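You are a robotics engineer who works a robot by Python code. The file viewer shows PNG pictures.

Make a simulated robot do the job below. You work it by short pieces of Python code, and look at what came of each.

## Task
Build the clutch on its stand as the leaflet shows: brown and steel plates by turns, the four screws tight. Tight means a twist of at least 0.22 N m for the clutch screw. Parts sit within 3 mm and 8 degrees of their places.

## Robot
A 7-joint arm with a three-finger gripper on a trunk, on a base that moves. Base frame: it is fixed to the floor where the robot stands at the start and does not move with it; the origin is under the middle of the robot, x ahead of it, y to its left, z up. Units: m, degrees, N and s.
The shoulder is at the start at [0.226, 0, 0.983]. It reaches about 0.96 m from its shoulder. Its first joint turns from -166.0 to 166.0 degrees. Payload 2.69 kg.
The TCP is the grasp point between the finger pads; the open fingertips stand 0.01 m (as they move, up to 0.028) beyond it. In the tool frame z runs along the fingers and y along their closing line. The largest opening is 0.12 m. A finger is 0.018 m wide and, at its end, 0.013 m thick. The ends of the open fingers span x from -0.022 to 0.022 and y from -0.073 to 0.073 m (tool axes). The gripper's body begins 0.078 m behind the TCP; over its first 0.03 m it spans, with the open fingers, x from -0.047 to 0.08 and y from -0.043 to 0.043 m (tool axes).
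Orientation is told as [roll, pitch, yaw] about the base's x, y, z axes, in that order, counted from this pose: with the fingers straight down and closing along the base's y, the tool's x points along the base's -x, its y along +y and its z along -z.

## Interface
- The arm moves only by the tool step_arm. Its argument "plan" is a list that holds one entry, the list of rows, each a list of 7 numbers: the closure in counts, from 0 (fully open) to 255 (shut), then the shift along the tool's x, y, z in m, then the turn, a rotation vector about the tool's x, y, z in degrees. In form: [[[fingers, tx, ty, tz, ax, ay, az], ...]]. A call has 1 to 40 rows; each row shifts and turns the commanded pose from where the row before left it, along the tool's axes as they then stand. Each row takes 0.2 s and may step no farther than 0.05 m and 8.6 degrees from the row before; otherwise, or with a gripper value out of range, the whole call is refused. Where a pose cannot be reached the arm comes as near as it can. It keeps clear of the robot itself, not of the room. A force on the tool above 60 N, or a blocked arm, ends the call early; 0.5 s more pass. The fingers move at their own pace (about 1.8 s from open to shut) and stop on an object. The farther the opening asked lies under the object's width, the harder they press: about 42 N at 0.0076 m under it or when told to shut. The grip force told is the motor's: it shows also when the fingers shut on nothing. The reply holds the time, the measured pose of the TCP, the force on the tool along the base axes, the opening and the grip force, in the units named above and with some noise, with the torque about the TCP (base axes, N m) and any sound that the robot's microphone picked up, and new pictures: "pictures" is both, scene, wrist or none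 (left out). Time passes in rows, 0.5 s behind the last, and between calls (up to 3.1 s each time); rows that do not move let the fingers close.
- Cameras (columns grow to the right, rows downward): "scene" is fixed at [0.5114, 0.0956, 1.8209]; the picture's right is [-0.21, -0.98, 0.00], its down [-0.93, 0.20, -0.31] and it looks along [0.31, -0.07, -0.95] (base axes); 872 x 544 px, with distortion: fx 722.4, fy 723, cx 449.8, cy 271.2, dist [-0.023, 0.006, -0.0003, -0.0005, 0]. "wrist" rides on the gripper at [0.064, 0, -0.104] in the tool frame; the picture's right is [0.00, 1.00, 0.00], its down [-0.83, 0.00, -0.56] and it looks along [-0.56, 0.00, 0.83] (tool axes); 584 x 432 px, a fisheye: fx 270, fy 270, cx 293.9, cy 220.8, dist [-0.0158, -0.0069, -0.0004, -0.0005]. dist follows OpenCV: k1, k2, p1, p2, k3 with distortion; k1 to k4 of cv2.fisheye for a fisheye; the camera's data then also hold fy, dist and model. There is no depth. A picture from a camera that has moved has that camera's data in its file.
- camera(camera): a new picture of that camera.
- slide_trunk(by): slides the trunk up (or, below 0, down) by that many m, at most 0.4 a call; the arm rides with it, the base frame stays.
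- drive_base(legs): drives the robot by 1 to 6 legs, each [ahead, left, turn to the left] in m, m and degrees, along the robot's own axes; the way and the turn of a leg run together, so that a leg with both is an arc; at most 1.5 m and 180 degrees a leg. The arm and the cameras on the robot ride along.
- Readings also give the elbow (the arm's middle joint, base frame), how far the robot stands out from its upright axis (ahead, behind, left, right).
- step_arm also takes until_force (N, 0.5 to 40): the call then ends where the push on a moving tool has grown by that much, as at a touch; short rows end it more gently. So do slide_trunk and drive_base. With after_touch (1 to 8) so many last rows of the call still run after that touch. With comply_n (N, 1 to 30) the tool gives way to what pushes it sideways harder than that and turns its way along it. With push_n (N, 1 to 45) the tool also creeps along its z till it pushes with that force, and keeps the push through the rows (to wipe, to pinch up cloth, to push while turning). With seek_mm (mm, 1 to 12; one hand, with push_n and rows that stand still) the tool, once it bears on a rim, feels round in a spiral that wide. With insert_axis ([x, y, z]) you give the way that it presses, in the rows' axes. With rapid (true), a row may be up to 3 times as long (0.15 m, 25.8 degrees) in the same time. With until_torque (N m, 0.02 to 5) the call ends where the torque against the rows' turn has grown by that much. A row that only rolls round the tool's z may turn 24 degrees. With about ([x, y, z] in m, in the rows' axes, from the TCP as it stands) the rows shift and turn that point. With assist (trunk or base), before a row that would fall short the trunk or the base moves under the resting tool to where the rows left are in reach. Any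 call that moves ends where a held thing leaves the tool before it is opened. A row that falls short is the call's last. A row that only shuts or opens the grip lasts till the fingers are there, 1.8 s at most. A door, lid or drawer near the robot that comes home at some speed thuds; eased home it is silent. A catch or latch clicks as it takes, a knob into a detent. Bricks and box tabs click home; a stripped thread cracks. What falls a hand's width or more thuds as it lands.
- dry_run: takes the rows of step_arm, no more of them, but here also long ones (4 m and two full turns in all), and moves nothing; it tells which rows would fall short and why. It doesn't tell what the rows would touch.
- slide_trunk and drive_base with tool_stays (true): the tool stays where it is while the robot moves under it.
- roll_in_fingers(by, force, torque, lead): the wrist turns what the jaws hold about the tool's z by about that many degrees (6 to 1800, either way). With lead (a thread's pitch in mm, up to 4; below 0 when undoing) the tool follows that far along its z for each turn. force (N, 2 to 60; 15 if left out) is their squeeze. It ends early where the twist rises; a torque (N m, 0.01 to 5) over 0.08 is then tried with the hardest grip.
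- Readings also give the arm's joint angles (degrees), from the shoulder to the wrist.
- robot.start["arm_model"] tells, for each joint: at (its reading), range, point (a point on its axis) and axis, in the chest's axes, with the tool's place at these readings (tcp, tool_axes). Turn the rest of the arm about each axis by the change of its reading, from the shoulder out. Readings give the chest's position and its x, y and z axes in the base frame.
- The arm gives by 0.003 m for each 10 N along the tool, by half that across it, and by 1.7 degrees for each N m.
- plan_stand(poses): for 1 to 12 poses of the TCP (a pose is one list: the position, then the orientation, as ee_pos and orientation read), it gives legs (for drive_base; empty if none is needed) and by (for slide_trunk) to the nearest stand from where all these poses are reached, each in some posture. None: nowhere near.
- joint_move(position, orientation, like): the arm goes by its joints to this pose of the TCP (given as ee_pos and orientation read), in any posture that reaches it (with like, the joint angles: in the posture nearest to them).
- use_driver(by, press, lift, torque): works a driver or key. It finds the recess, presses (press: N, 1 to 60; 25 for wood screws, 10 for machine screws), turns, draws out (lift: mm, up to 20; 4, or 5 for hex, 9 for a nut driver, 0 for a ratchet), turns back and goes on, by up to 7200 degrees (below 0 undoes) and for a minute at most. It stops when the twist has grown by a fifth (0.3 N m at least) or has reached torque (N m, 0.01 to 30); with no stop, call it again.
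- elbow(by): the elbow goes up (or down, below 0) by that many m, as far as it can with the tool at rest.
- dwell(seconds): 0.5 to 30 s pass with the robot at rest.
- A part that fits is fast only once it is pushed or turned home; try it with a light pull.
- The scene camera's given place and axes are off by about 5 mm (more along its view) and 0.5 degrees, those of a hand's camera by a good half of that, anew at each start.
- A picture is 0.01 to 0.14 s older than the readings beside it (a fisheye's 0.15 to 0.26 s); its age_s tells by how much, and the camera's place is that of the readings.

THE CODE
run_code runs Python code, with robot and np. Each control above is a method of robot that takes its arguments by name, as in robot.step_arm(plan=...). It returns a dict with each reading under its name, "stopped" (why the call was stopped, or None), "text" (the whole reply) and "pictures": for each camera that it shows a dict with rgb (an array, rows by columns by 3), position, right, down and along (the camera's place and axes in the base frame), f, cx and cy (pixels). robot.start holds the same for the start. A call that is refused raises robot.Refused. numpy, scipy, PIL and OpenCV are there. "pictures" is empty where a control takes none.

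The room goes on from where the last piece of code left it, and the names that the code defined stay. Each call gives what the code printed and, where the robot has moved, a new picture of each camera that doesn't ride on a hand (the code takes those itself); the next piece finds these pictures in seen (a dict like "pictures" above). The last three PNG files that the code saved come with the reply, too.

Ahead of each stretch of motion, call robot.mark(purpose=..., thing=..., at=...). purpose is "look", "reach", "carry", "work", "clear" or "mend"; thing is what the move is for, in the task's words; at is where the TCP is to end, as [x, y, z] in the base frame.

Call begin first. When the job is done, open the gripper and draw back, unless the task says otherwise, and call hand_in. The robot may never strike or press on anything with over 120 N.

Request:
begin()

```text
The code runs in /workdir/runs/start0.
clock: 0.0
ee_pos: [0.4459, -0.2266, 1.0008]
orientation: [0.1, 0.1, 0.0]
wrist_force: [0.1, 0.2, -0.8]
wrist_torque: [0.04, -0.01, 0.0]
opening: 0.1198
gripper_force: 0.2
joint angles: [-31.9, 122.5, 60.1, 123.2, 47.1, 93.3, 78.6]
elbow: [0.4915, 0.1301, 1.1929]
trunk travel left (down, up): [-0.56, 0.054]
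robot x, y, heading: [0.004, 0.0005, 0.1]
stands out: [0.564, 0.306, 0.306, 0.308]
chest position: [0.1255, 0.0004, 0.9837]
chest axes: [[1.0, 0.0, 0.0], [0.0, 1.0, 0.0], [0.0, 0.0, 1.0]]
at 0 s; pictures: scene
```

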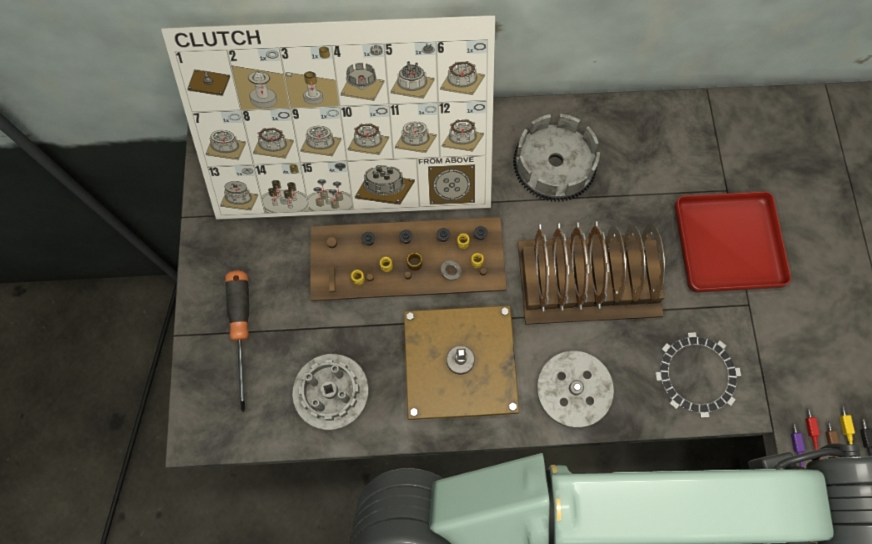

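```python
import numpy as np, cv2
from PIL import Image
print({k:v for k,v in robot.start.items() if k not in('pictures','text')})
p=robot.start['pictures']
for k,v in p.items(): print(k,{a:b for a,b in v.items() if a!='rgb'})
S0=p['scene']
def crop(pic,box,s,name):
    im=Image.fromarray(pic['rgb'] if isinstance(pic,dict) else pic).crop(box)
    im=im.resize((int(im.width*s),int(im.height*s)),Image.LANCZOS); im.save(name)
crop(S0,(155,10,505,225),4.5,'a.png')
crop(S0,(280,200,680,440),4,'b.png')
w=robot.camera(camera='wrist')
print(w.keys()); print({a:b for a,b in w['pictures']['wrist'].items() if a!='rgb'})
crop(w['pictures']['wrist'],(0,0,584,432),2,'c.png')
```

```text
{'stopped': None, 'clock': 0.0, 'ee_pos': [0.4459, -0.2266, 1.0008], 'orientation': [0.1, 0.1, 0.0], 'wrist_force': [0.1, 0.2, -0.8], 'wrist_torque': [0.04, -0.01, 0.0], 'opening': 0.1198, 'gripper_force': 0.2, 'joint angles': [-31.9, 122.5, 60.1, 123.2, 47.1, 93.3, 78.6], 'elbow': [0.4915, 0.1301, 1.1929], 'trunk travel left (down, up)': [-0.56, 0.054], 'robot x, y, heading': [0.004, 0.0005, 0.1], 'stands out': [0.564, 0.306, 0.306, 0.308], 'chest position': [0.1255, 0.0004, 0.9837], 'chest axes': [[1.0, 0.0, 0.0], [0.0, 1.0, 0.0], [0.0, 0.0, 1.0]], 'arm_model': {'at': [-31.93, 122.49, 60.09, 123.18, 47.08, 93.32, 78.55], 'range': [[-164.0, 164.0], [-66.0, 124.0], [-147.0, 147.0], [2.0, 147.0], [-164.0, 164.0], [-115.0, 115.0], [-172.0, 172.0]], 'point': [[0.1, 0.0, 0.1], [0.1, 0.0, 0.0], [0.1773, 0.0482, 0.058], [0.3659, 0.1296, 0.2082], [0.3686, 0.0132, 0.2389], [0.3201, -0.2264, 0.2531], [0.3201, -0.2264, 0.1831]], 'axis': [[0.0, 0.0, -1.0], [0.5289, -0.8487, 0.0], [0.7159, 0.4461, 0.5372], [0.6589, -0.1769, -0.7311], [-0.1983, -0.9784, 0.058], [0.9801, -0.1987, -0.0002], [-0.0002, -0.0001, -1.0]],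 'slides': [False, False, False, False, False, False, False], 'tcp': [0.32, -0.2264, 0.0177], 'tool_axes': [[-1.0, 0.0002, 0.0002], [0.0002, 1.0, -0.0001], [-0.0002, -0.0001, -1.0]]}}
scene {'position': array([0.5114, 0.0956, 1.8209]), 'right': array([-0.2111, -0.9775,  0.    ]), 'down': array([-0.9283,  0.2005, -0.3133]), 'along': array([ 0.3062, -0.0661, -0.9497]), 'f': 722.4, 'cx': 449.8, 'cy': 271.2, 'fy': 723.0, 'dist': array([-0.023 ,  0.006 , -0.0003, -0.0005,  0.    ]), 'model': 'radial', 'age_s': 0.071}
wrist {'position': array([ 0.3828, -0.2263,  1.104 ]), 'right': array([-4.e-03,  1.e+00, -7.e-04]), 'down': array([0.8313, 0.0037, 0.5558]), 'along': array([ 0.5558,  0.0015, -0.8313]), 'f': 270.0, 'cx': 293.9, 'cy': 220.8, 'fy': 270.0, 'dist': array([-0.0158, -0.0069, -0.0004, -0.0005]), 'model': 'fisheye', 'age_s': 0.173}
dict_keys(['stopped', 'text', 'taken', 'pictures'])
{'position': array([ 0.3828, -0.2263,  1.104 ]), 'right': array([-4.e-03,  1.e+00, -7.e-04]), 'down': array([0.8313, 0.0037, 0.5558]), 'along': array([ 0.5558,  0.0015, -0.8313]), 'f': 270.0, 'cx': 293.9, 'cy': 220.8, 'fy': 270.0, 'dist': array([-0.0158, -0.0069, -0.0004, -0.0005]), 'model': 'fisheye', 'age_s': 0.173}
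at 0 s; pictures: a.png, b.png, c.png
```

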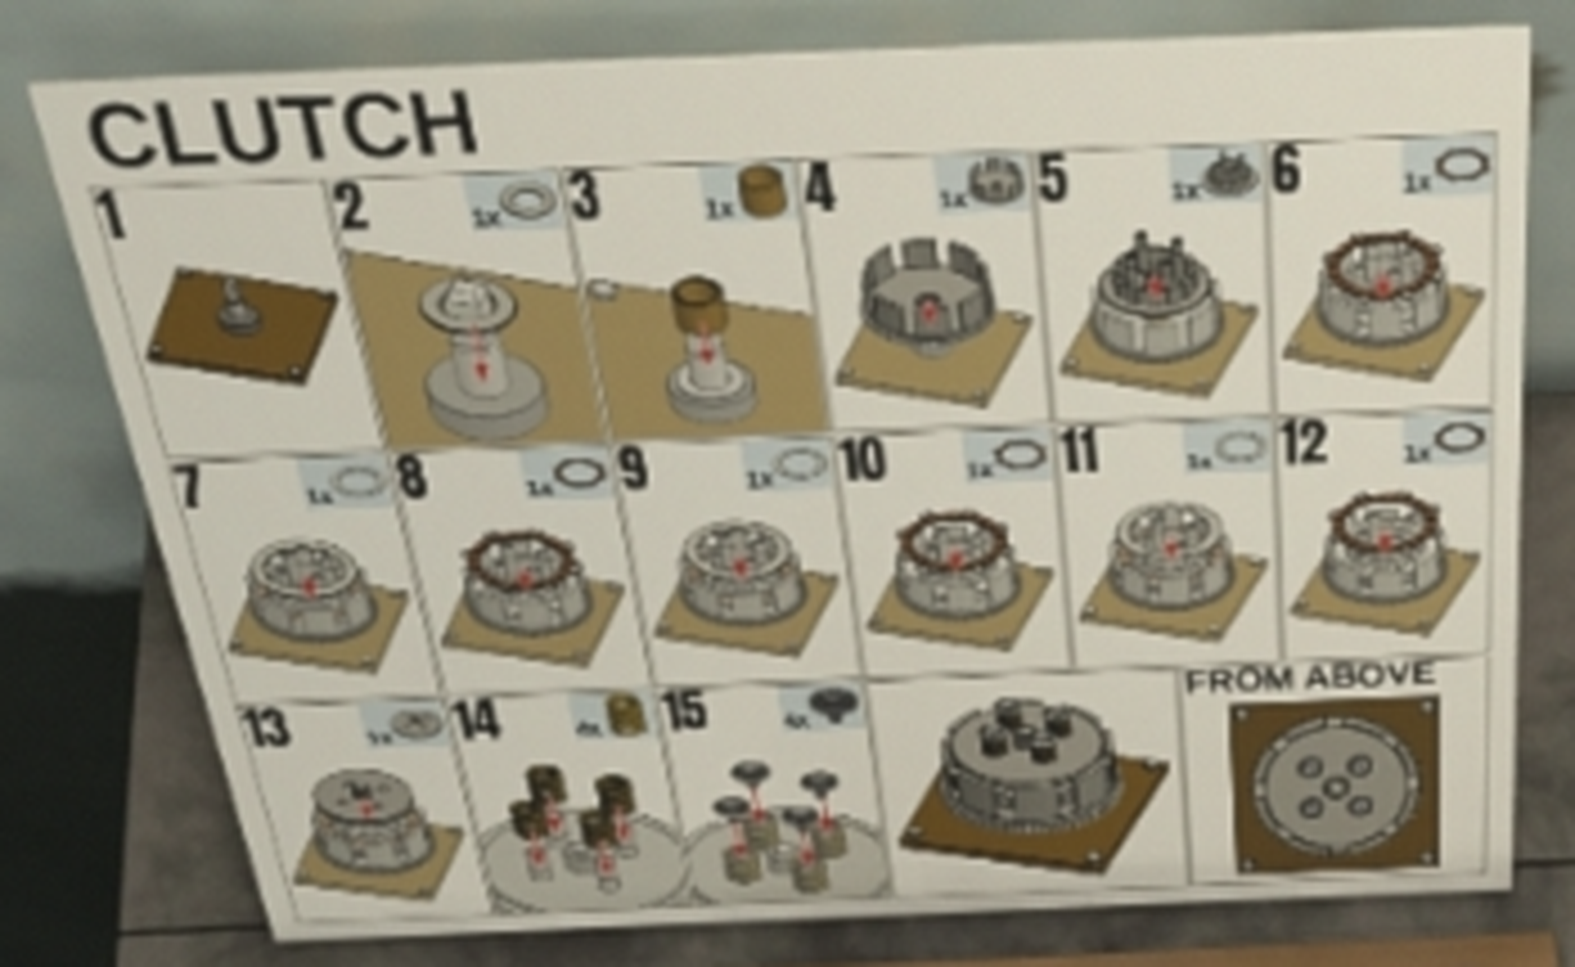

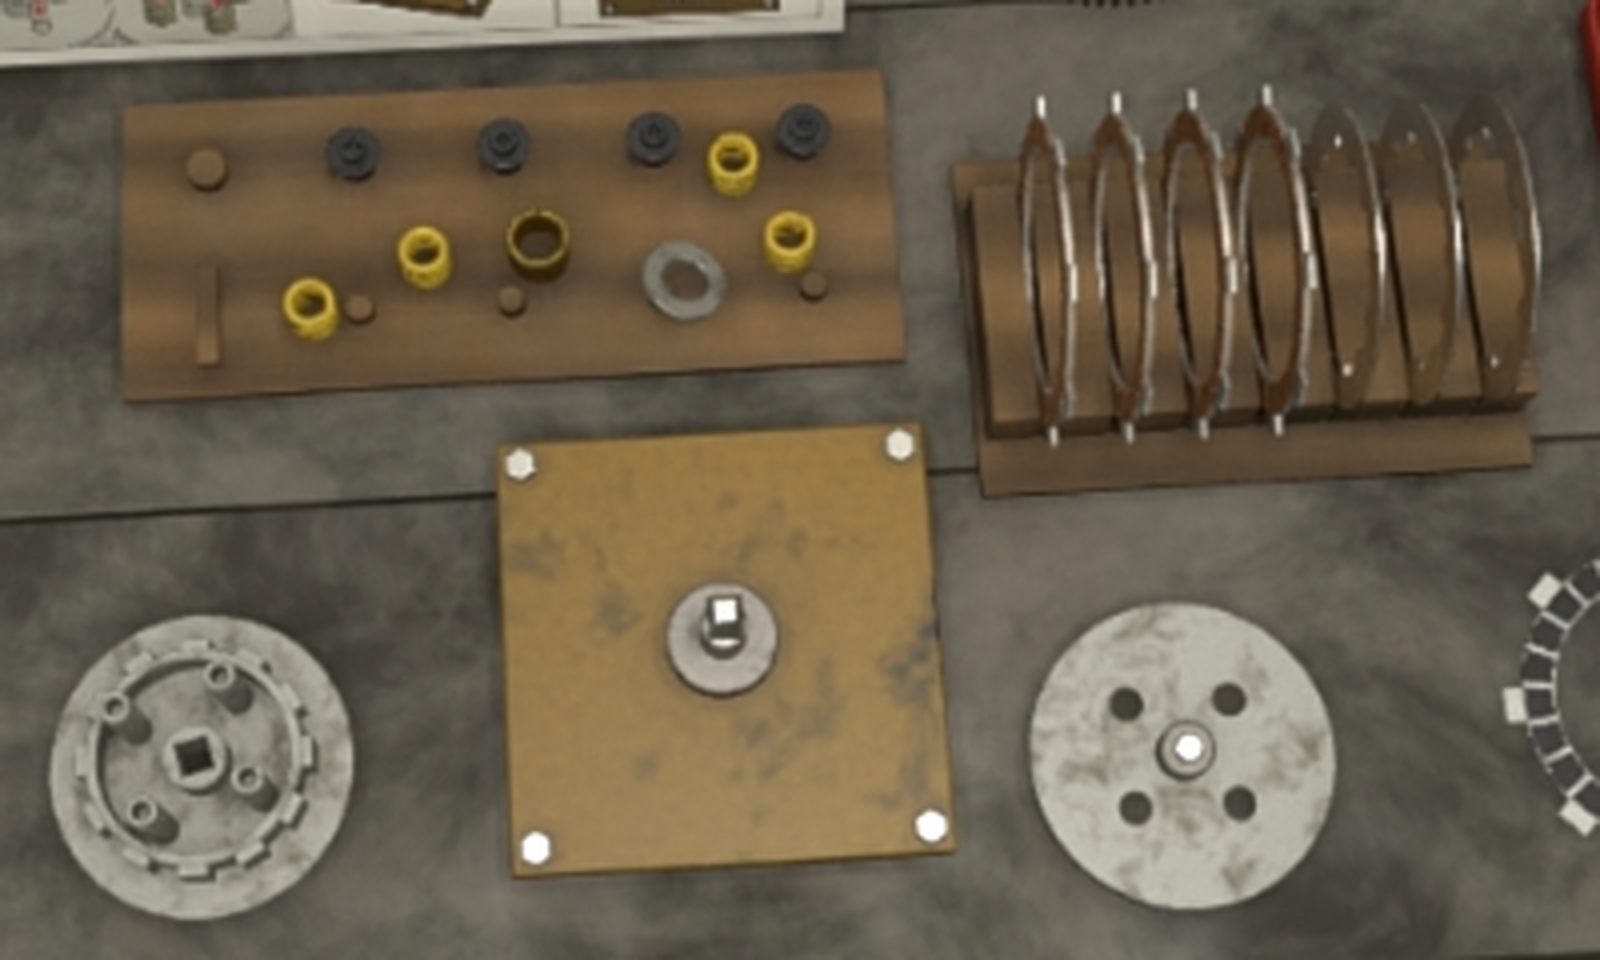

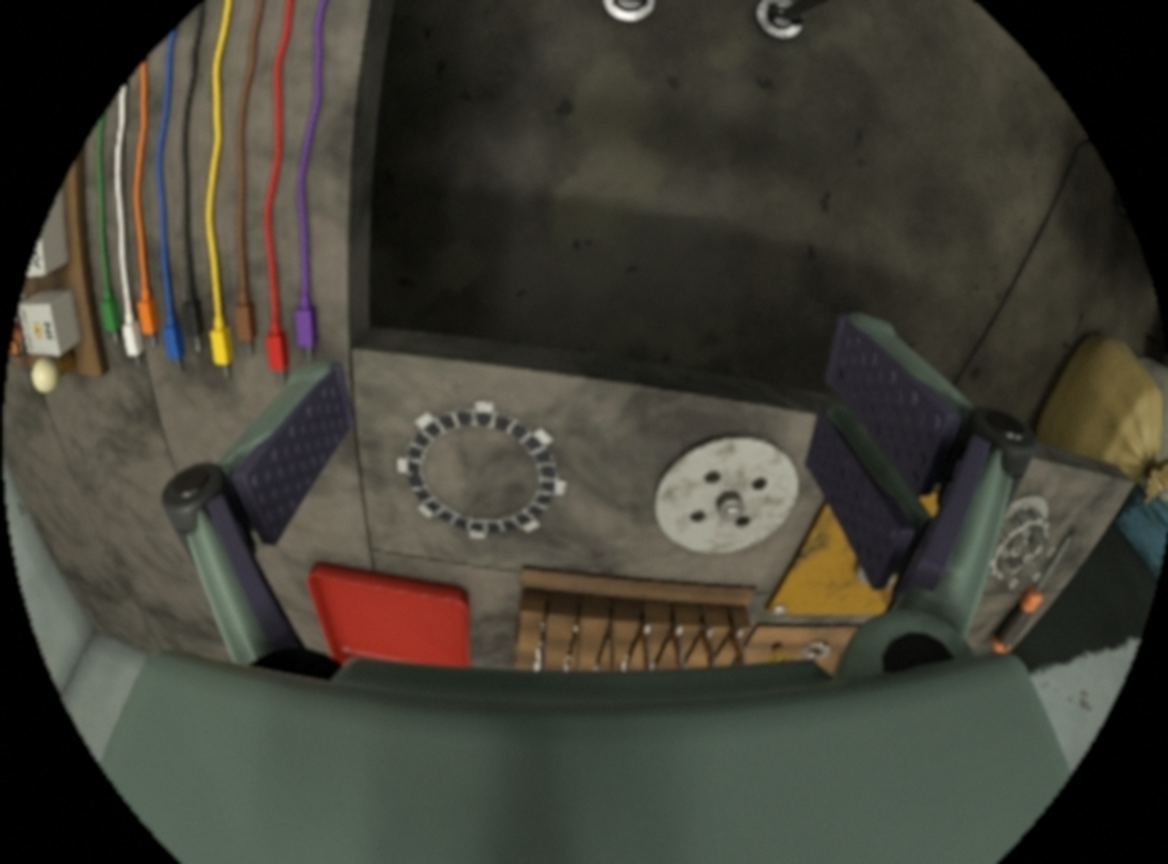

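```python
from scipy.spatial.transform import Rotation as Rot
from scipy.optimize import least_squares
def shot(cam,n=6):
    ps=[robot.camera(camera=cam)['pictures'][cam] for _ in range(n)]
    p=dict(ps[-1]); p['f32']=np.mean([q['rgb'].astype(np.float32) for q in ps],0); p['rgb']=np.clip(p['f32']+.5,0,255).astype(np.uint8)
    p['position']=np.mean([q['position'] for q in ps],0)
    for k in('right','down','along'): p[k]=np.mean([q[k] for q in ps],0)
    return p
def camR(p):
    M=np.array([p['right'],p['down'],p['along']]).T
    U,_,V=np.linalg.svd(M); return U@V
def K(p): return np.array([[p['f'],0,p['cx']],[0,p['fy'],p['cy']],[0,0,1.]])
def ray(p,uv):
    uv=np.array(uv,float).reshape(-1,1,2)
    if p['model']=='fisheye':
        xy=(uv.reshape(-1,2)-[p['cx'],p['cy']])/[p['f'],p['fy']]
        td=np.linalg.norm(xy,axis=1); th=td.copy(); k=p['dist']
        for _ in range(20): th=td/(1+k[0]*th**2+k[1]*th**4+k[2]*th**6+k[3]*th**8)
        d=np.c_[xy/np.maximum(td,1e-9)[:,None]*np.sin(th)[:,None],np.cos(th)]
    else:
        xy=cv2.undistortPoints(uv,K(p),p['dist']).reshape(-1,2); d=np.c_[xy,np.ones(len(xy))]
    d=d@camR(p).T; return d/np.linalg.norm(d,axis=1)[:,None]
def proj(p,X):
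    X=(np.array(X,float).reshape(-1,3)-p['position'])@camR(p)
    if p['model']=='fisheye':
        r=np.linalg.norm(X[:,:2],axis=1); th=np.arctan2(r,X[:,2]); k=p['dist']
        td=th*(1+k[0]*th**2+k[1]*th**4+k[2]*th**6+k[3]*th**8)
        return X[:,:2]/np.maximum(r,1e-12)[:,None]*td[:,None]*[p['f'],p['fy']]+[p['cx'],p['cy']]
    return cv2.projectPoints(X,np.zeros(3),np.zeros(3),K(p),p['dist'])[0].reshape(-1,2)
def onz(p,uv,z):
    d=ray(p,uv); return p['position']+d*((z-p['position'][2])/d[:,2])[:,None]
def tri(obs):
    A=np.zeros((3,3));b=np.zeros(3);L=[]
    for p,uv in obs:
        d=ray(p,uv)[0]; M=np.eye(3)-np.outer(d,d); A+=M;b+=M@p['position'];L.append((M,p['position']))
    X=np.linalg.solve(A,b); return X,[round(float(np.linalg.norm(M@(X-o))),4) for M,o in L]
def zoom(p,box,s,name=None,grid=10,gam=1.0,pts=None):
    a=p['f32'] if 'f32' in p else p['rgb'].astype(np.float32)
    x0,y0,x1,y1=box
    M=np.array([[s,0,-x0*s],[0,s,-y0*s]],float)
    im=cv2.warpAffine(a,M,(int((x1-x0)*s),int((y1-y0)*s)),flags=cv2.INTER_CUBIC)
    im=(np.clip(im/255,0,1)**gam*255).astype(np.uint8).copy()
    if grid:
        for x in range(-(-x0//grid)*grid,x1,grid):
            cv2.line(im,(int((x-x0)*s),0),(int((x-x0)*s),8),(0,255,255),1); cv2.putText(im,str(x),(int((x-x0)*s)-12,20),0,.4,(0,255,255),1)
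        for y in range(-(-y0//grid)*grid,y1,grid):
            cv2.line(im,(0,int((y-y0)*s)),(8,int((y-y0)*s)),(0,255,255),1); cv2.putText(im,str(y),(10,int((y-y0)*s)+4),0,.4,(0,255,255),1)
    if pts is not None:
        for q in np.array(pts).reshape(-1,2): cv2.circle(im,(int(round((q[0]-x0)*s)),int(round((q[1]-y0)*s))),1,(255,0,255),-1)
    if name: Image.fromarray(im).save(name)
    return im
np.set_printoptions(precision=4,suppress=True,linewidth=150)
S0=shot('scene',16); W0=shot('wrist',10)
zoom(S0,(160,30,340,225),7,'a.png',grid=0)
zoom(S0,(320,25,500,220),7,'b.png',grid=0)
zoom(W0,(180,180,560,350),4,'c.png',grid=20)
```

```text
at 0 s; pictures: a.png, b.png, c.png
```

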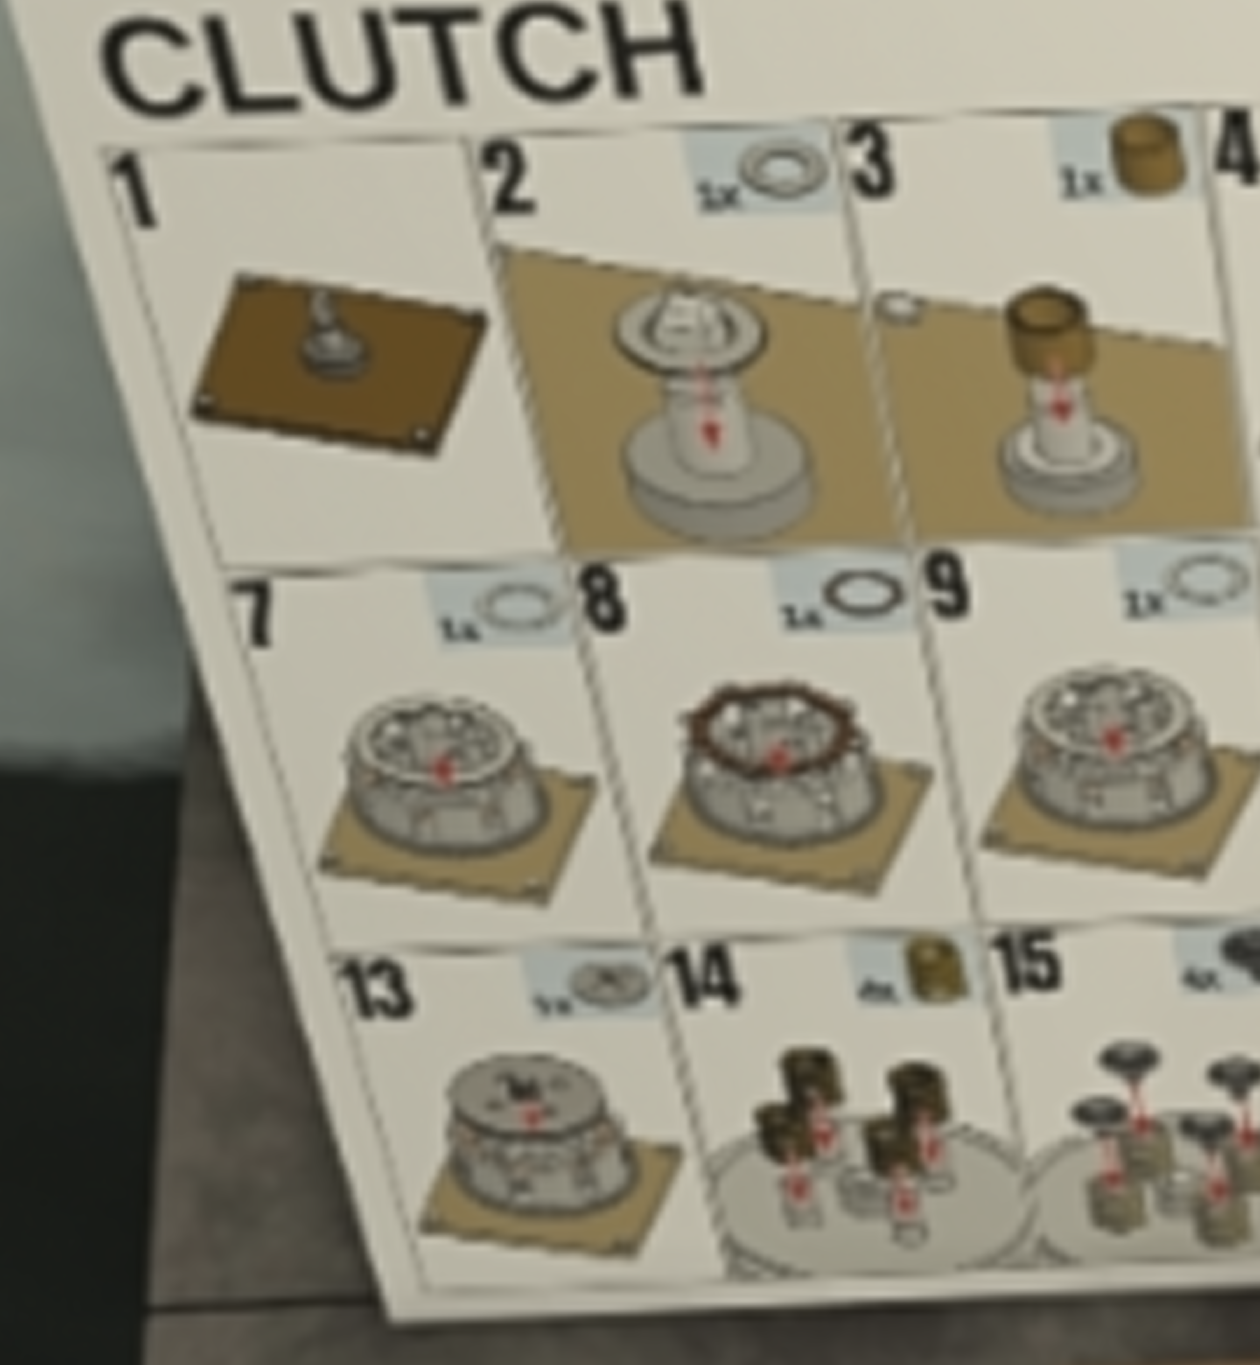

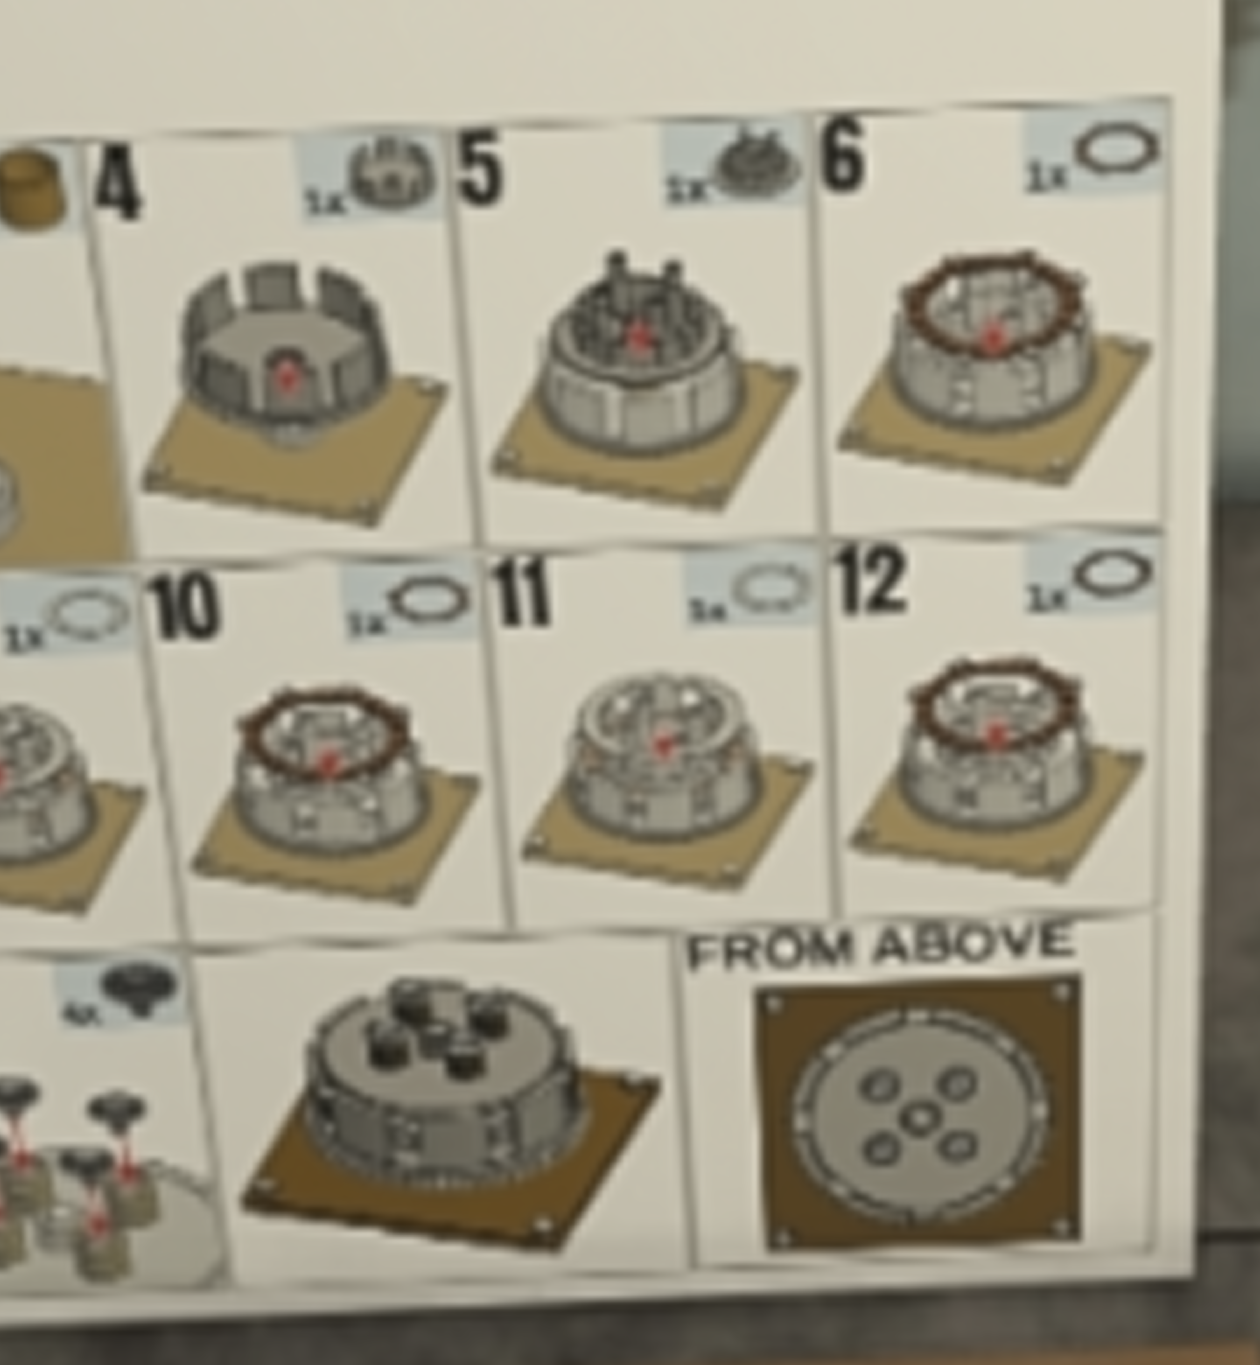

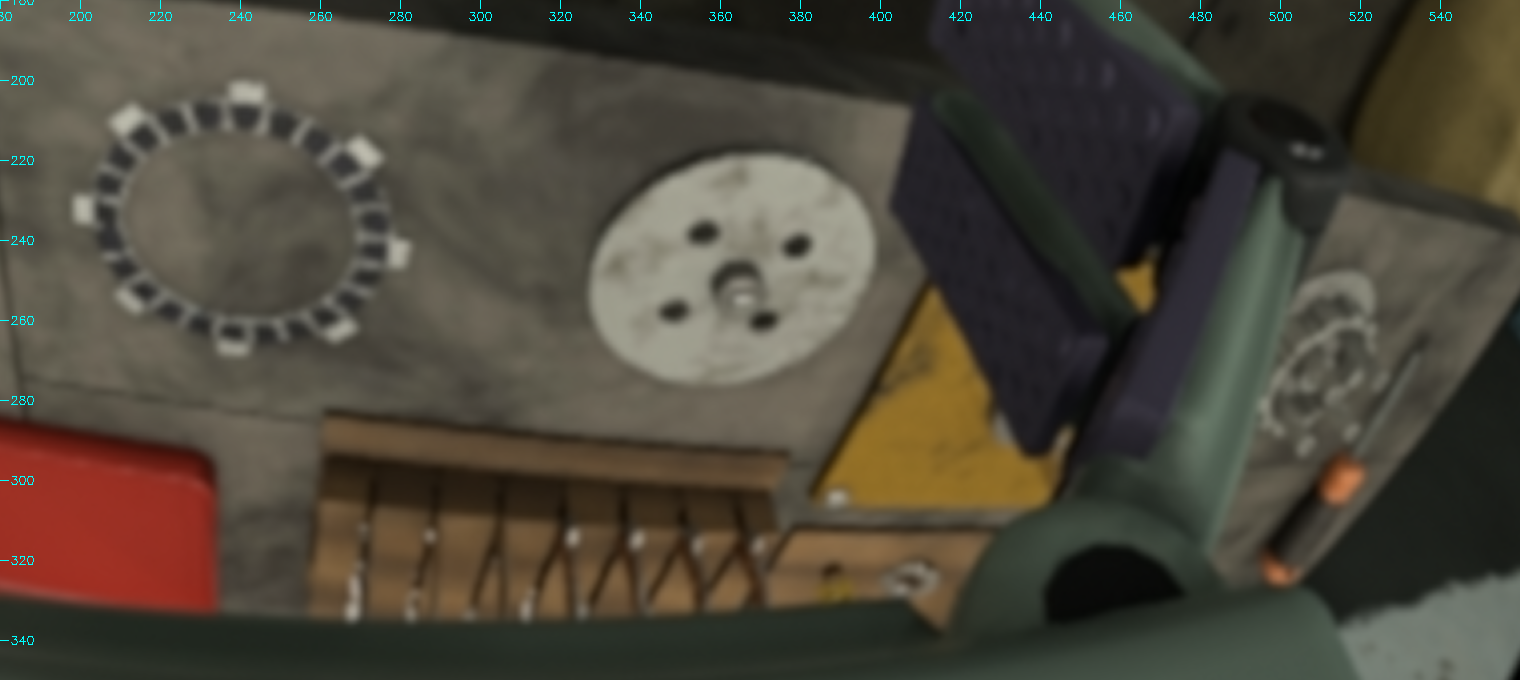

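```python
zoom(S0,(520,320,760,440),6,'a.png',grid=10)
zoom(S0,(280,295,530,440),6,'b.png',grid=10)
zoom(S0,(490,100,690,330),6,'c.png',grid=10)
```

```text
at 0 s; pictures: a.png, b.png, c.png
```

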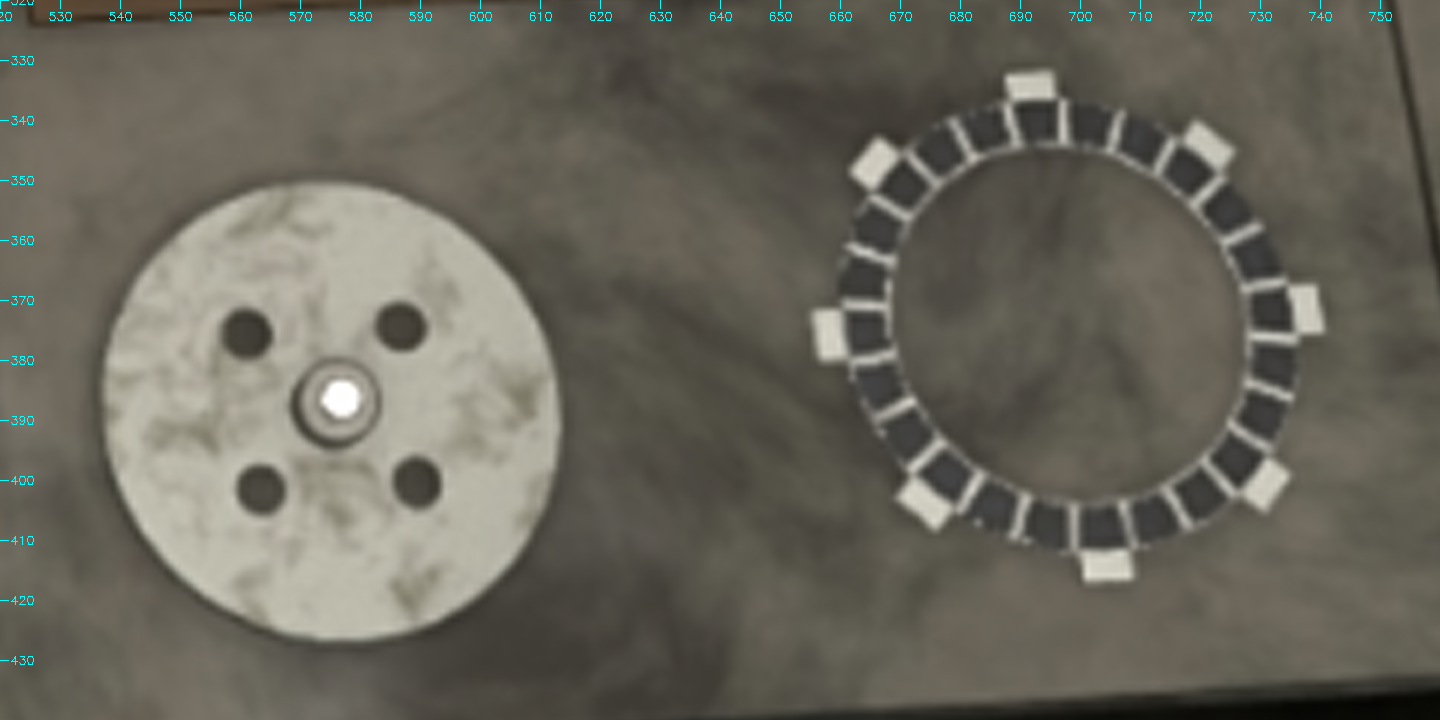

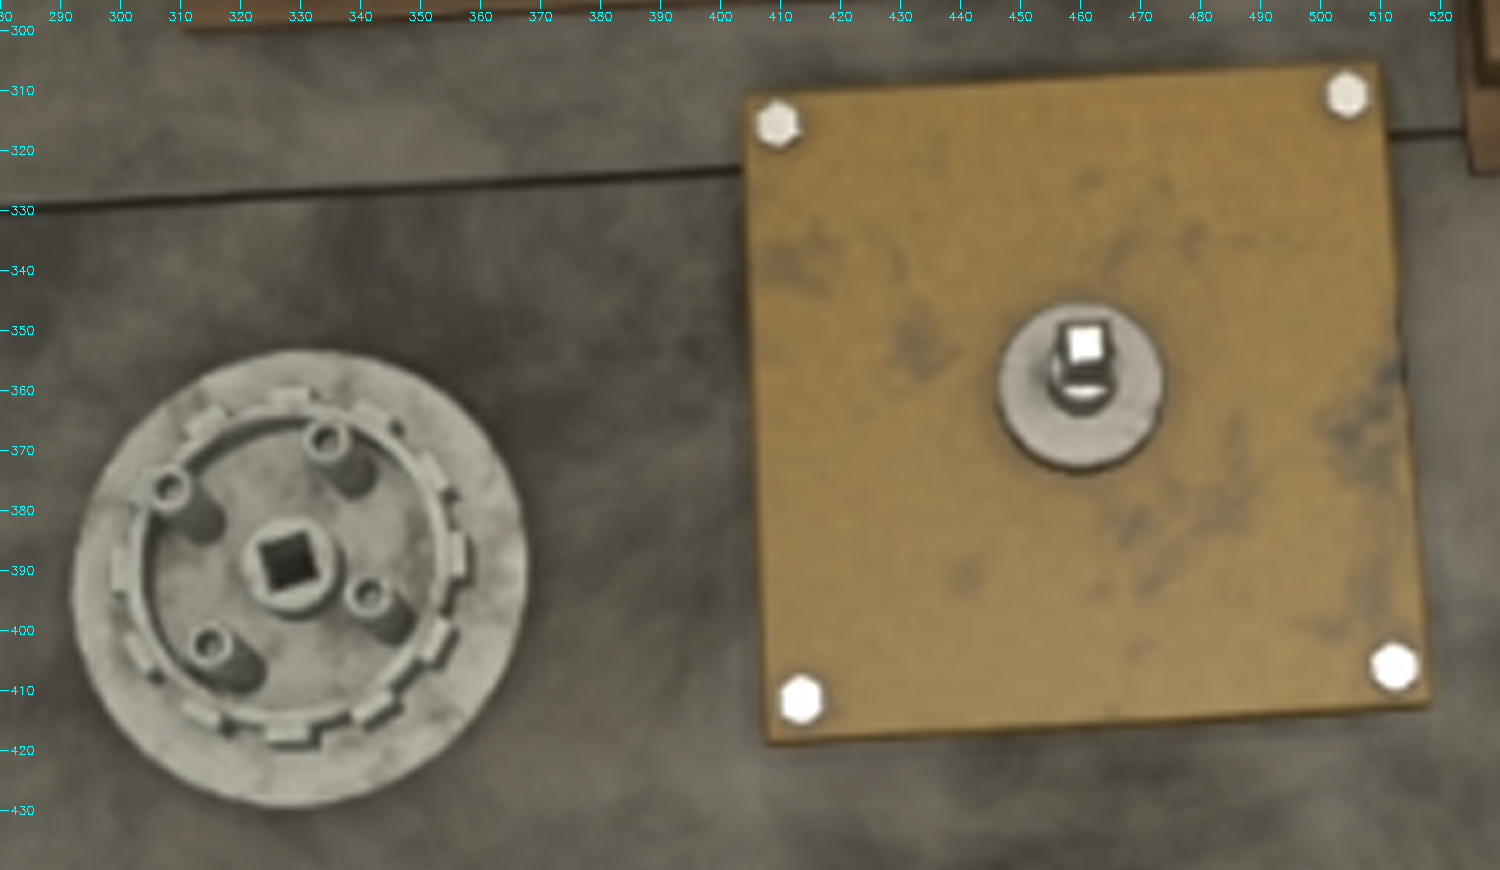

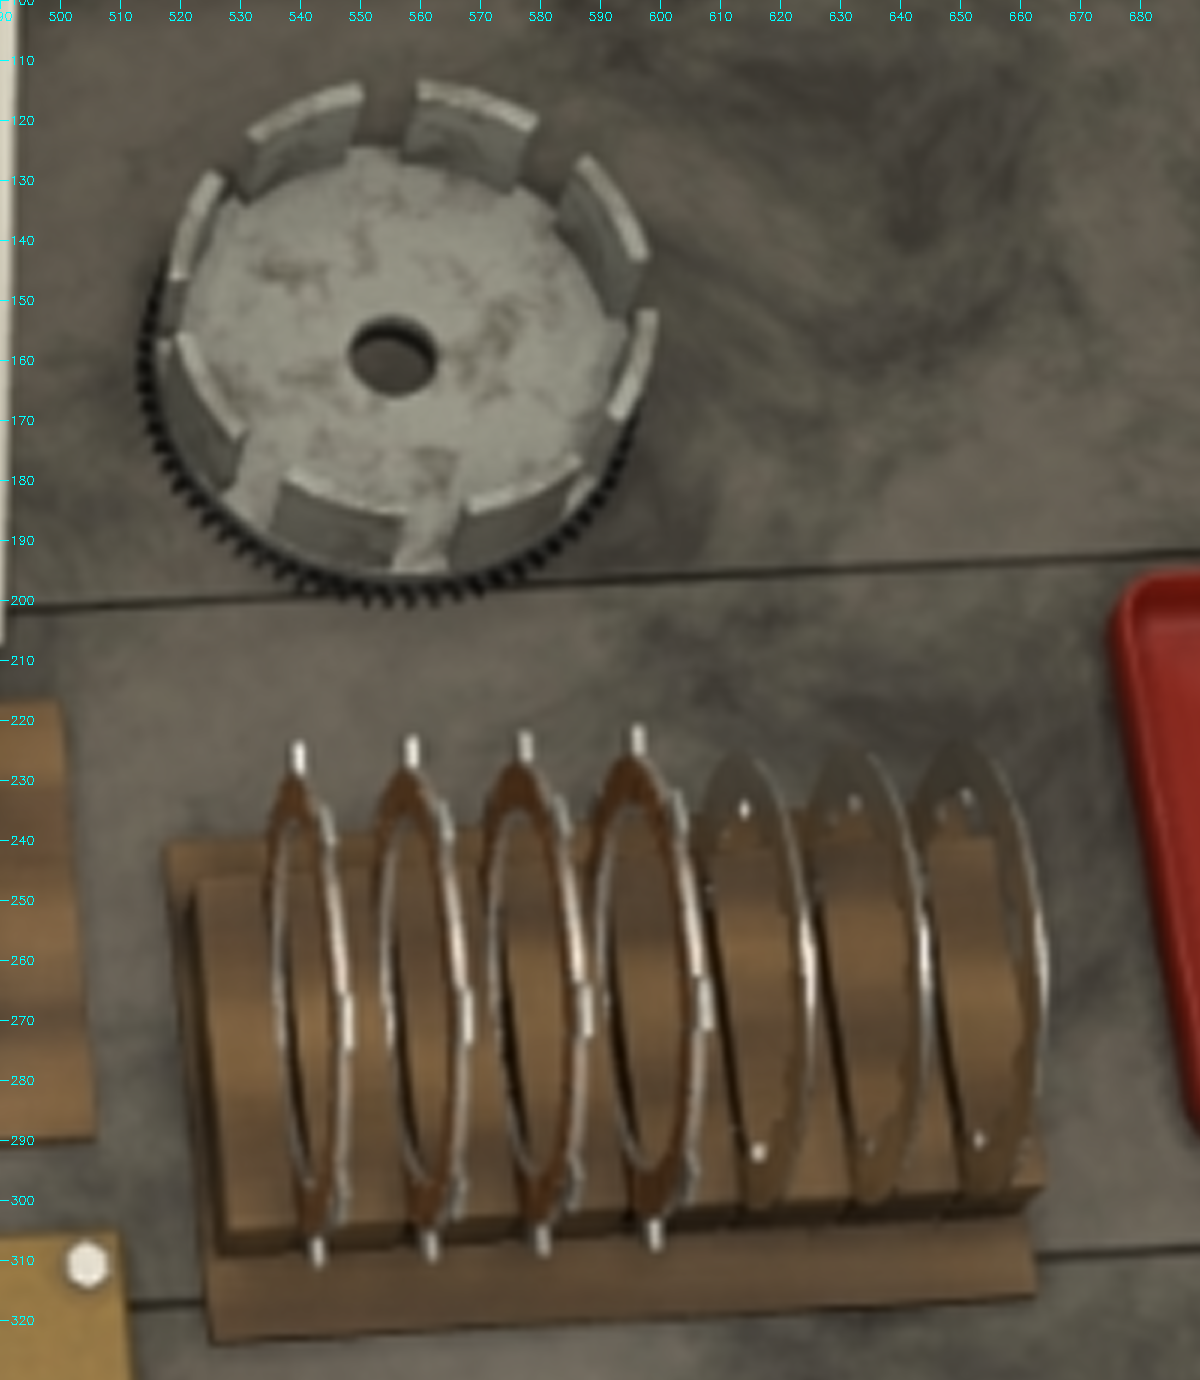

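```python
def sp(x,y,box0,s): return (box0[0]+x/s,box0[1]+y/s)
sA=lambda x,y: sp(x,y,(520,320),6); wC=lambda x,y: sp(x,y,(180,180),4); sB=lambda x,y: sp(x,y,(280,295),6); sC=lambda x,y: sp(x,y,(490,100),6)
pairs={'h1':(sA(246,333),wC(764,321)),'h2':(sA(401,327),wC(674,311)),'h3':(sA(416,482),wC(703,233)),'h4':(sA(260,489),wC(796,245)),
'knob':(sA(341,398),wC(743,298)),
't0':(sA(1030,85),wC(234,345)),'t1':(sA(1207,147),wC(131,300)),'t2':(sA(1306,309),wC(85,210)),'t3':(sA(1264,484),wC(128,120)),'t4':(sA(1107,567),wC(246,92)),'t5':(sA(925,503),wC(364,153)),'t6':(sA(829,335),wC(398,252)),'t7':(sA(874,163),wC(340,329)),
'bolt':(sB(1347,94),wC(837,497)),
'rackc1':(sC(211,1343),wC(788,457)),'rackc2':(sC(1037,1297),wC(325,418)),
'tab1':(sC(318,1251),wC(757,546)),'tab2':(sC(431,1245),wC(696,545)),'tab3':(sC(542,1240),wC(637,541)),'tab4':(sC(655,1234),wC(573,537))}
for k,(a,b) in pairs.items(): print(k,*tri([(S0,a),(W0,b)]))
zoom(S0,(300,210,515,305),7,'a.png',grid=10)
zoom(S0,(200,260,280,420),7,'b.png',grid=10)
```

```text
h1 [ 0.6577 -0.1011  0.7983] [0.0045, 0.0045]
h2 [ 0.6512 -0.1381  0.7984] [0.0049, 0.0049]
h3 [ 0.6154 -0.1318  0.7961] [0.0047, 0.0047]
h4 [ 0.6216 -0.0949  0.7961] [0.0043, 0.0043]
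knob [ 0.6362 -0.1164  0.8094] [0.0039, 0.0039]
t0 [ 0.6745 -0.3073  0.7944] [0.0065, 0.0065]
t1 [ 0.6496 -0.344   0.7977] [0.0071, 0.0071]
t2 [ 0.6066 -0.3541  0.7982] [0.0069, 0.0069]
t3 [ 0.5699 -0.332   0.7948] [0.0069, 0.0069]
t4 [ 0.5606 -0.2903  0.7906] [0.0067, 0.0067]
t5 [ 0.5848 -0.252   0.7906] [0.0062, 0.0062]
t6 [ 0.6279 -0.2413  0.7913] [0.0061, 0.0061]
t7 [ 0.665  -0.2644  0.7934] [0.0065, 0.0065]
bolt [ 0.7661 -0.044   0.8042] [0.0045, 0.0045]
rackc1 [ 0.743  -0.071   0.7962] [0.0057, 0.0057]
rackc2 [ 0.7089 -0.2724  0.8003] [0.007, 0.007]
tab1 [ 0.7486 -0.0936  0.8411] [0.0052, 0.0052]
tab2 [ 0.7445 -0.1205  0.8414] [0.0058, 0.0058]
tab3 [ 0.7398 -0.1463  0.8415] [0.0057, 0.0057]
tab4 [ 0.7353 -0.1728  0.8417] [0.0058, 0.0058]
at 0 s; pictures: a.png, b.png
```

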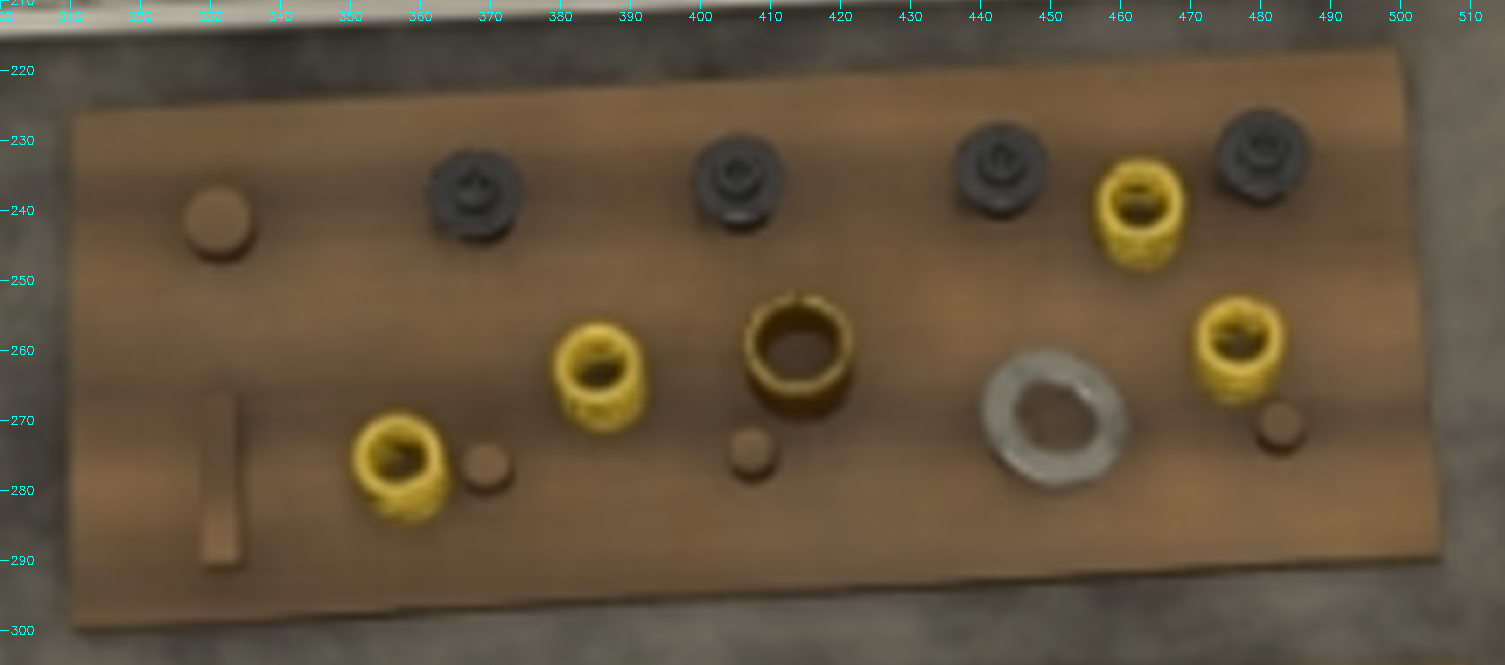

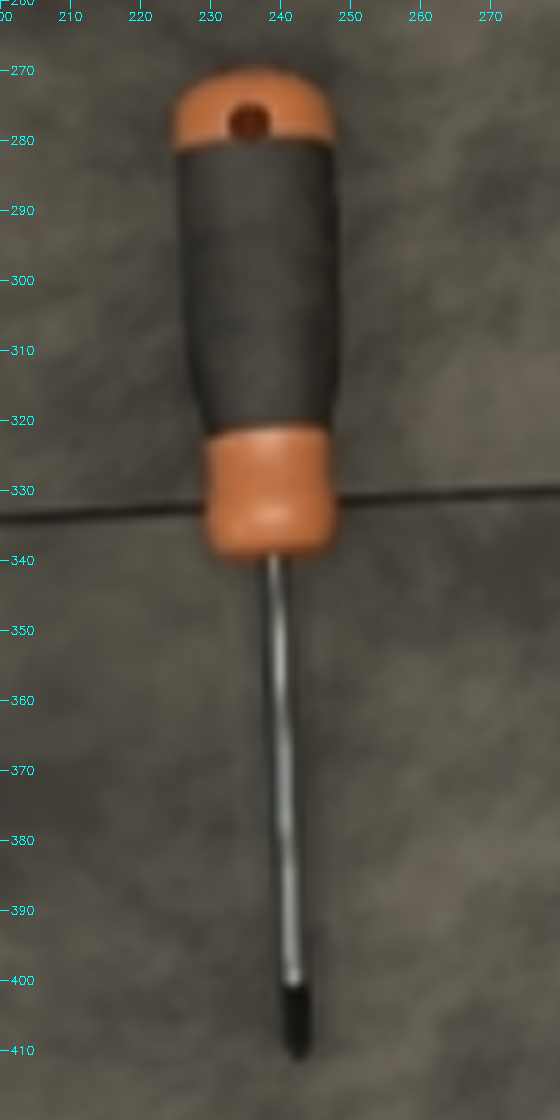

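```python
sD=lambda x,y: sp(x,y,(300,210),7); sE=lambda x,y: sp(x,y,(200,260),7)
def P(uv,z): return onz(S0,uv,z)[0]
def D(a,b,z): return round(float(np.linalg.norm(P(a,z)-P(b,z))),4)
print('stand bolts',[P(sB(*q),.804) for q in[(778,123),(1347,94),(1394,666),(801,699)]])
print('collar',P(sB(1081,385),.81),D(sB(998,385),sB(1164,385),.81))
for z in(.83,.84,.85,.86): print('shaft top',z,P(sB(1085,343),z),D(sB(1060,343),sB(1110,343),z))
print('hub',P(sB(299,579),.794),D(sB(70,590),sB(528,568),.794),'drum',P(sB(289,568),.815),D(sB(110,570),sB(468,555),.815))
for z in(.83,.84,.85): print('posts',z,np.mean([P(sB(*q),z) for q in[(169,489),(327,440),(369,595),(210,644)]],0),[P(sB(*q),z) for q in[(169,489),(327,440),(369,595),(210,644)]])
print('press',P(sA(332,411),.796),D(sA(103,411),sA(562,411),.796),'knob',D(sA(298,400),sA(381,400),.806),'hole',D(sA(221,333),sA(272,333),.796))
print('old plate',D(sA(812,337),sA(1323,307),.792),D(sA(843,335),sA(1291,309),.792),D(sA(890,332),sA(1249,312),.792),'tabw',D(sA(1082,567),sA(1133,566),.792))
print('basket hole',P(sC(393,356),.80),D(sC(349,356),sC(437,356),.80))
bt=[(250,133),(361,92),(420,89),(535,123),(585,159),(645,257),(647,312),(620,415),(580,462),(470,507),(403,507),(288,475),(240,433),(185,338),(178,276),(214,176)]
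for z in(.825,.83,.835):
    q=np.array([P(sC(*b),z) for b in bt]); c=q.mean(0); print(z,c,np.linalg.norm(q-c,axis=1).mean(),np.degrees(np.arctan2(*(q-c)[:,1::-1].T)).round(0))
print('washer',P(sD(1054,417),.80),D(sD(982,417),sD(1127,417),.80),D(sD(1015,417),sD(1095,417),.80))
print('bush',P(sD(798,344),.818),D(sD(745,344),sD(852,344),.818))
for q in[(398,456),(598,365),(1140,201),(1239,338)]: print('spring',P(sD(*q),.822),D(sD(q[0]-45,q[1]),sD(q[0]+45,q[1]),.822))
for q in[(475,189),(738,176),(1000,162),(1264,149)]: print('screw',P(sD(*q),.815),D(sD(q[0]-46,q[1]),sD(q[0]+46,q[1]),.815))
for q in[(217,218),(487,464),(752,451),(1280,424)]: print('peg',P(sD(*q),.81))
print('board',[P(sD(*q),.797) for q in[(74,115),(1398,47),(1441,557),(73,629)]])
print('driver',P(sE(252,68),.805),P(sE(273,558),.80),P(sE(298,1060),.795),D(sE(176,200),sE(338,200),.806))
for a,b,c in[((299,757),(318,1251),(348,1022)),((412,752),(431,1245),(468,1017)),((526,747),(542,1240),(587,1011)),((638,740),(655,1234),(706,1005))]:
    print('brown',P(sC(*a),.845),P(sC(*b),.845),P(sC(*c),.905))
for c in[(809,970),(926,965),(1042,960)]: print('steel',P(sC(*c),.898))
print('leaflet',P((216,218),.79),P((492,207),.79))
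print('table',P((166,467),.79),P((772,434),.79),P((488,97),.79))
```

```text
stand bolts [array([0.7854, 0.0961, 0.804 ]), array([ 0.7633, -0.0403,  0.804 ]), array([ 0.627 , -0.0188,  0.804 ]), array([0.6488, 0.1177, 0.804 ])]
collar [0.706  0.0385 0.81  ] 0.0392
shaft top 0.83 [0.7116 0.0366 0.83  ] 0.0116
shaft top 0.84 [0.7096 0.0372 0.84  ] 0.0115
shaft top 0.85 [0.7076 0.0378 0.85  ] 0.0114
shaft top 0.86 [0.7056 0.0384 0.86  ] 0.0113
hub [0.7027 0.2286 0.794 ] 0.1084 drum [0.7018 0.2278 0.815 ] 0.0831
posts 0.83 [0.7059 0.2294 0.83  ] [array([0.7227, 0.2499, 0.83  ]), array([0.7263, 0.2125, 0.83  ]), array([0.689 , 0.2089, 0.83  ]), array([0.6857, 0.2462, 0.83  ])]
posts 0.84 [0.704 0.228 0.84 ] [array([0.7206, 0.2483, 0.84  ]), array([0.7241, 0.2113, 0.84  ]), array([0.6873, 0.2078, 0.84  ]), array([0.6839, 0.2446, 0.84  ])]
posts 0.85 [0.702  0.2267 0.85  ] [array([0.7184, 0.2468, 0.85  ]), array([0.722 , 0.2101, 0.85  ]), array([0.6855, 0.2066, 0.85  ]), array([0.6821, 0.2431, 0.85  ])]
press [ 0.6329 -0.113   0.796 ] 0.1088 knob 0.0195 hole 0.0122
old plate 0.1241 0.1088 0.0871 tabw 0.0121
basket hole [ 0.9861 -0.1767  0.8   ] 0.0231
0.825 [ 0.9901 -0.1797  0.825 ] 0.06070304330347675 [  28.   -2.  -17.  -46.  -62.  -92. -107. -136. -152.  179.  162.  134.  118.   90.   73.   43.]
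0.83 [ 0.9877 -0.1783  0.83  ] 0.0603982785514762 [  28.   -2.  -17.  -46.  -62.  -92. -107. -136. -152.  179.  162.  134.  118.   90.   73.   43.]
0.835 [ 0.9853 -0.1769  0.835 ] 0.06009351379947556 [  28.   -2.  -17.  -46.  -62.  -92. -107. -136. -152.  179.  162.  134.  118.   90.   73.   43.]
washer [0.8428 0.0229 0.8   ] 0.0308 0.017
bush [0.8641 0.0733 0.818 ] 0.0225
spring [0.8561 0.1594 0.822 ] 0.0187
spring [0.867  0.1151 0.822 ] 0.0188
spring [ 0.8788 -0.0035  0.822 ] 0.019
spring [ 0.8445 -0.0171  0.822 ] 0.0188
screw [0.9139 0.1336 0.815 ] 0.0196
screw [0.905  0.0783 0.815 ] 0.0196
screw [0.8963 0.0231 0.815 ] 0.0196
screw [ 0.8873 -0.0326  0.815 ] 0.0196
peg [0.921  0.1888 0.81  ]
peg [0.8546 0.1422 0.81  ]
peg [0.8456 0.0872 0.81  ]
peg [ 0.828  -0.0226  0.81  ]
board [array([0.9565, 0.2166, 0.797 ]), array([ 0.9112, -0.0689,  0.797 ]), array([ 0.7961, -0.0508,  0.797 ]), array([0.8415, 0.2345, 0.797 ])]
driver [0.9082 0.3345 0.805 ] [0.803  0.3444 0.8   ] [0.7006 0.3534 0.795 ] 0.0341
brown [ 0.8657 -0.1148  0.845 ] [ 0.7448 -0.0883  0.845 ] [ 0.7802 -0.0967  0.905 ]
brown [ 0.8612 -0.1419  0.845 ] [ 0.7407 -0.1144  0.845 ] [ 0.7757 -0.1232  0.905 ]
brown [ 0.8567 -0.1693  0.845 ] [ 0.7363 -0.1401  0.845 ] [ 0.7714 -0.1495  0.905 ]
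brown [ 0.8527 -0.1964  0.845 ] [ 0.7321 -0.1664  0.845 ] [ 0.7672 -0.1759  0.905 ]
steel [ 0.7722 -0.2031  0.898 ]
steel [ 0.7678 -0.2293  0.898 ]
steel [ 0.7634 -0.2554  0.898 ]
leaflet [1.0044 0.3583 0.79  ] [ 0.9322 -0.0621  0.79  ]
table [0.6477 0.4683 0.79  ] [ 0.5125 -0.3684  0.79  ] [ 1.1234 -0.1005  0.79  ]
at 0 s; pictures: none, as the robot has not moved
```

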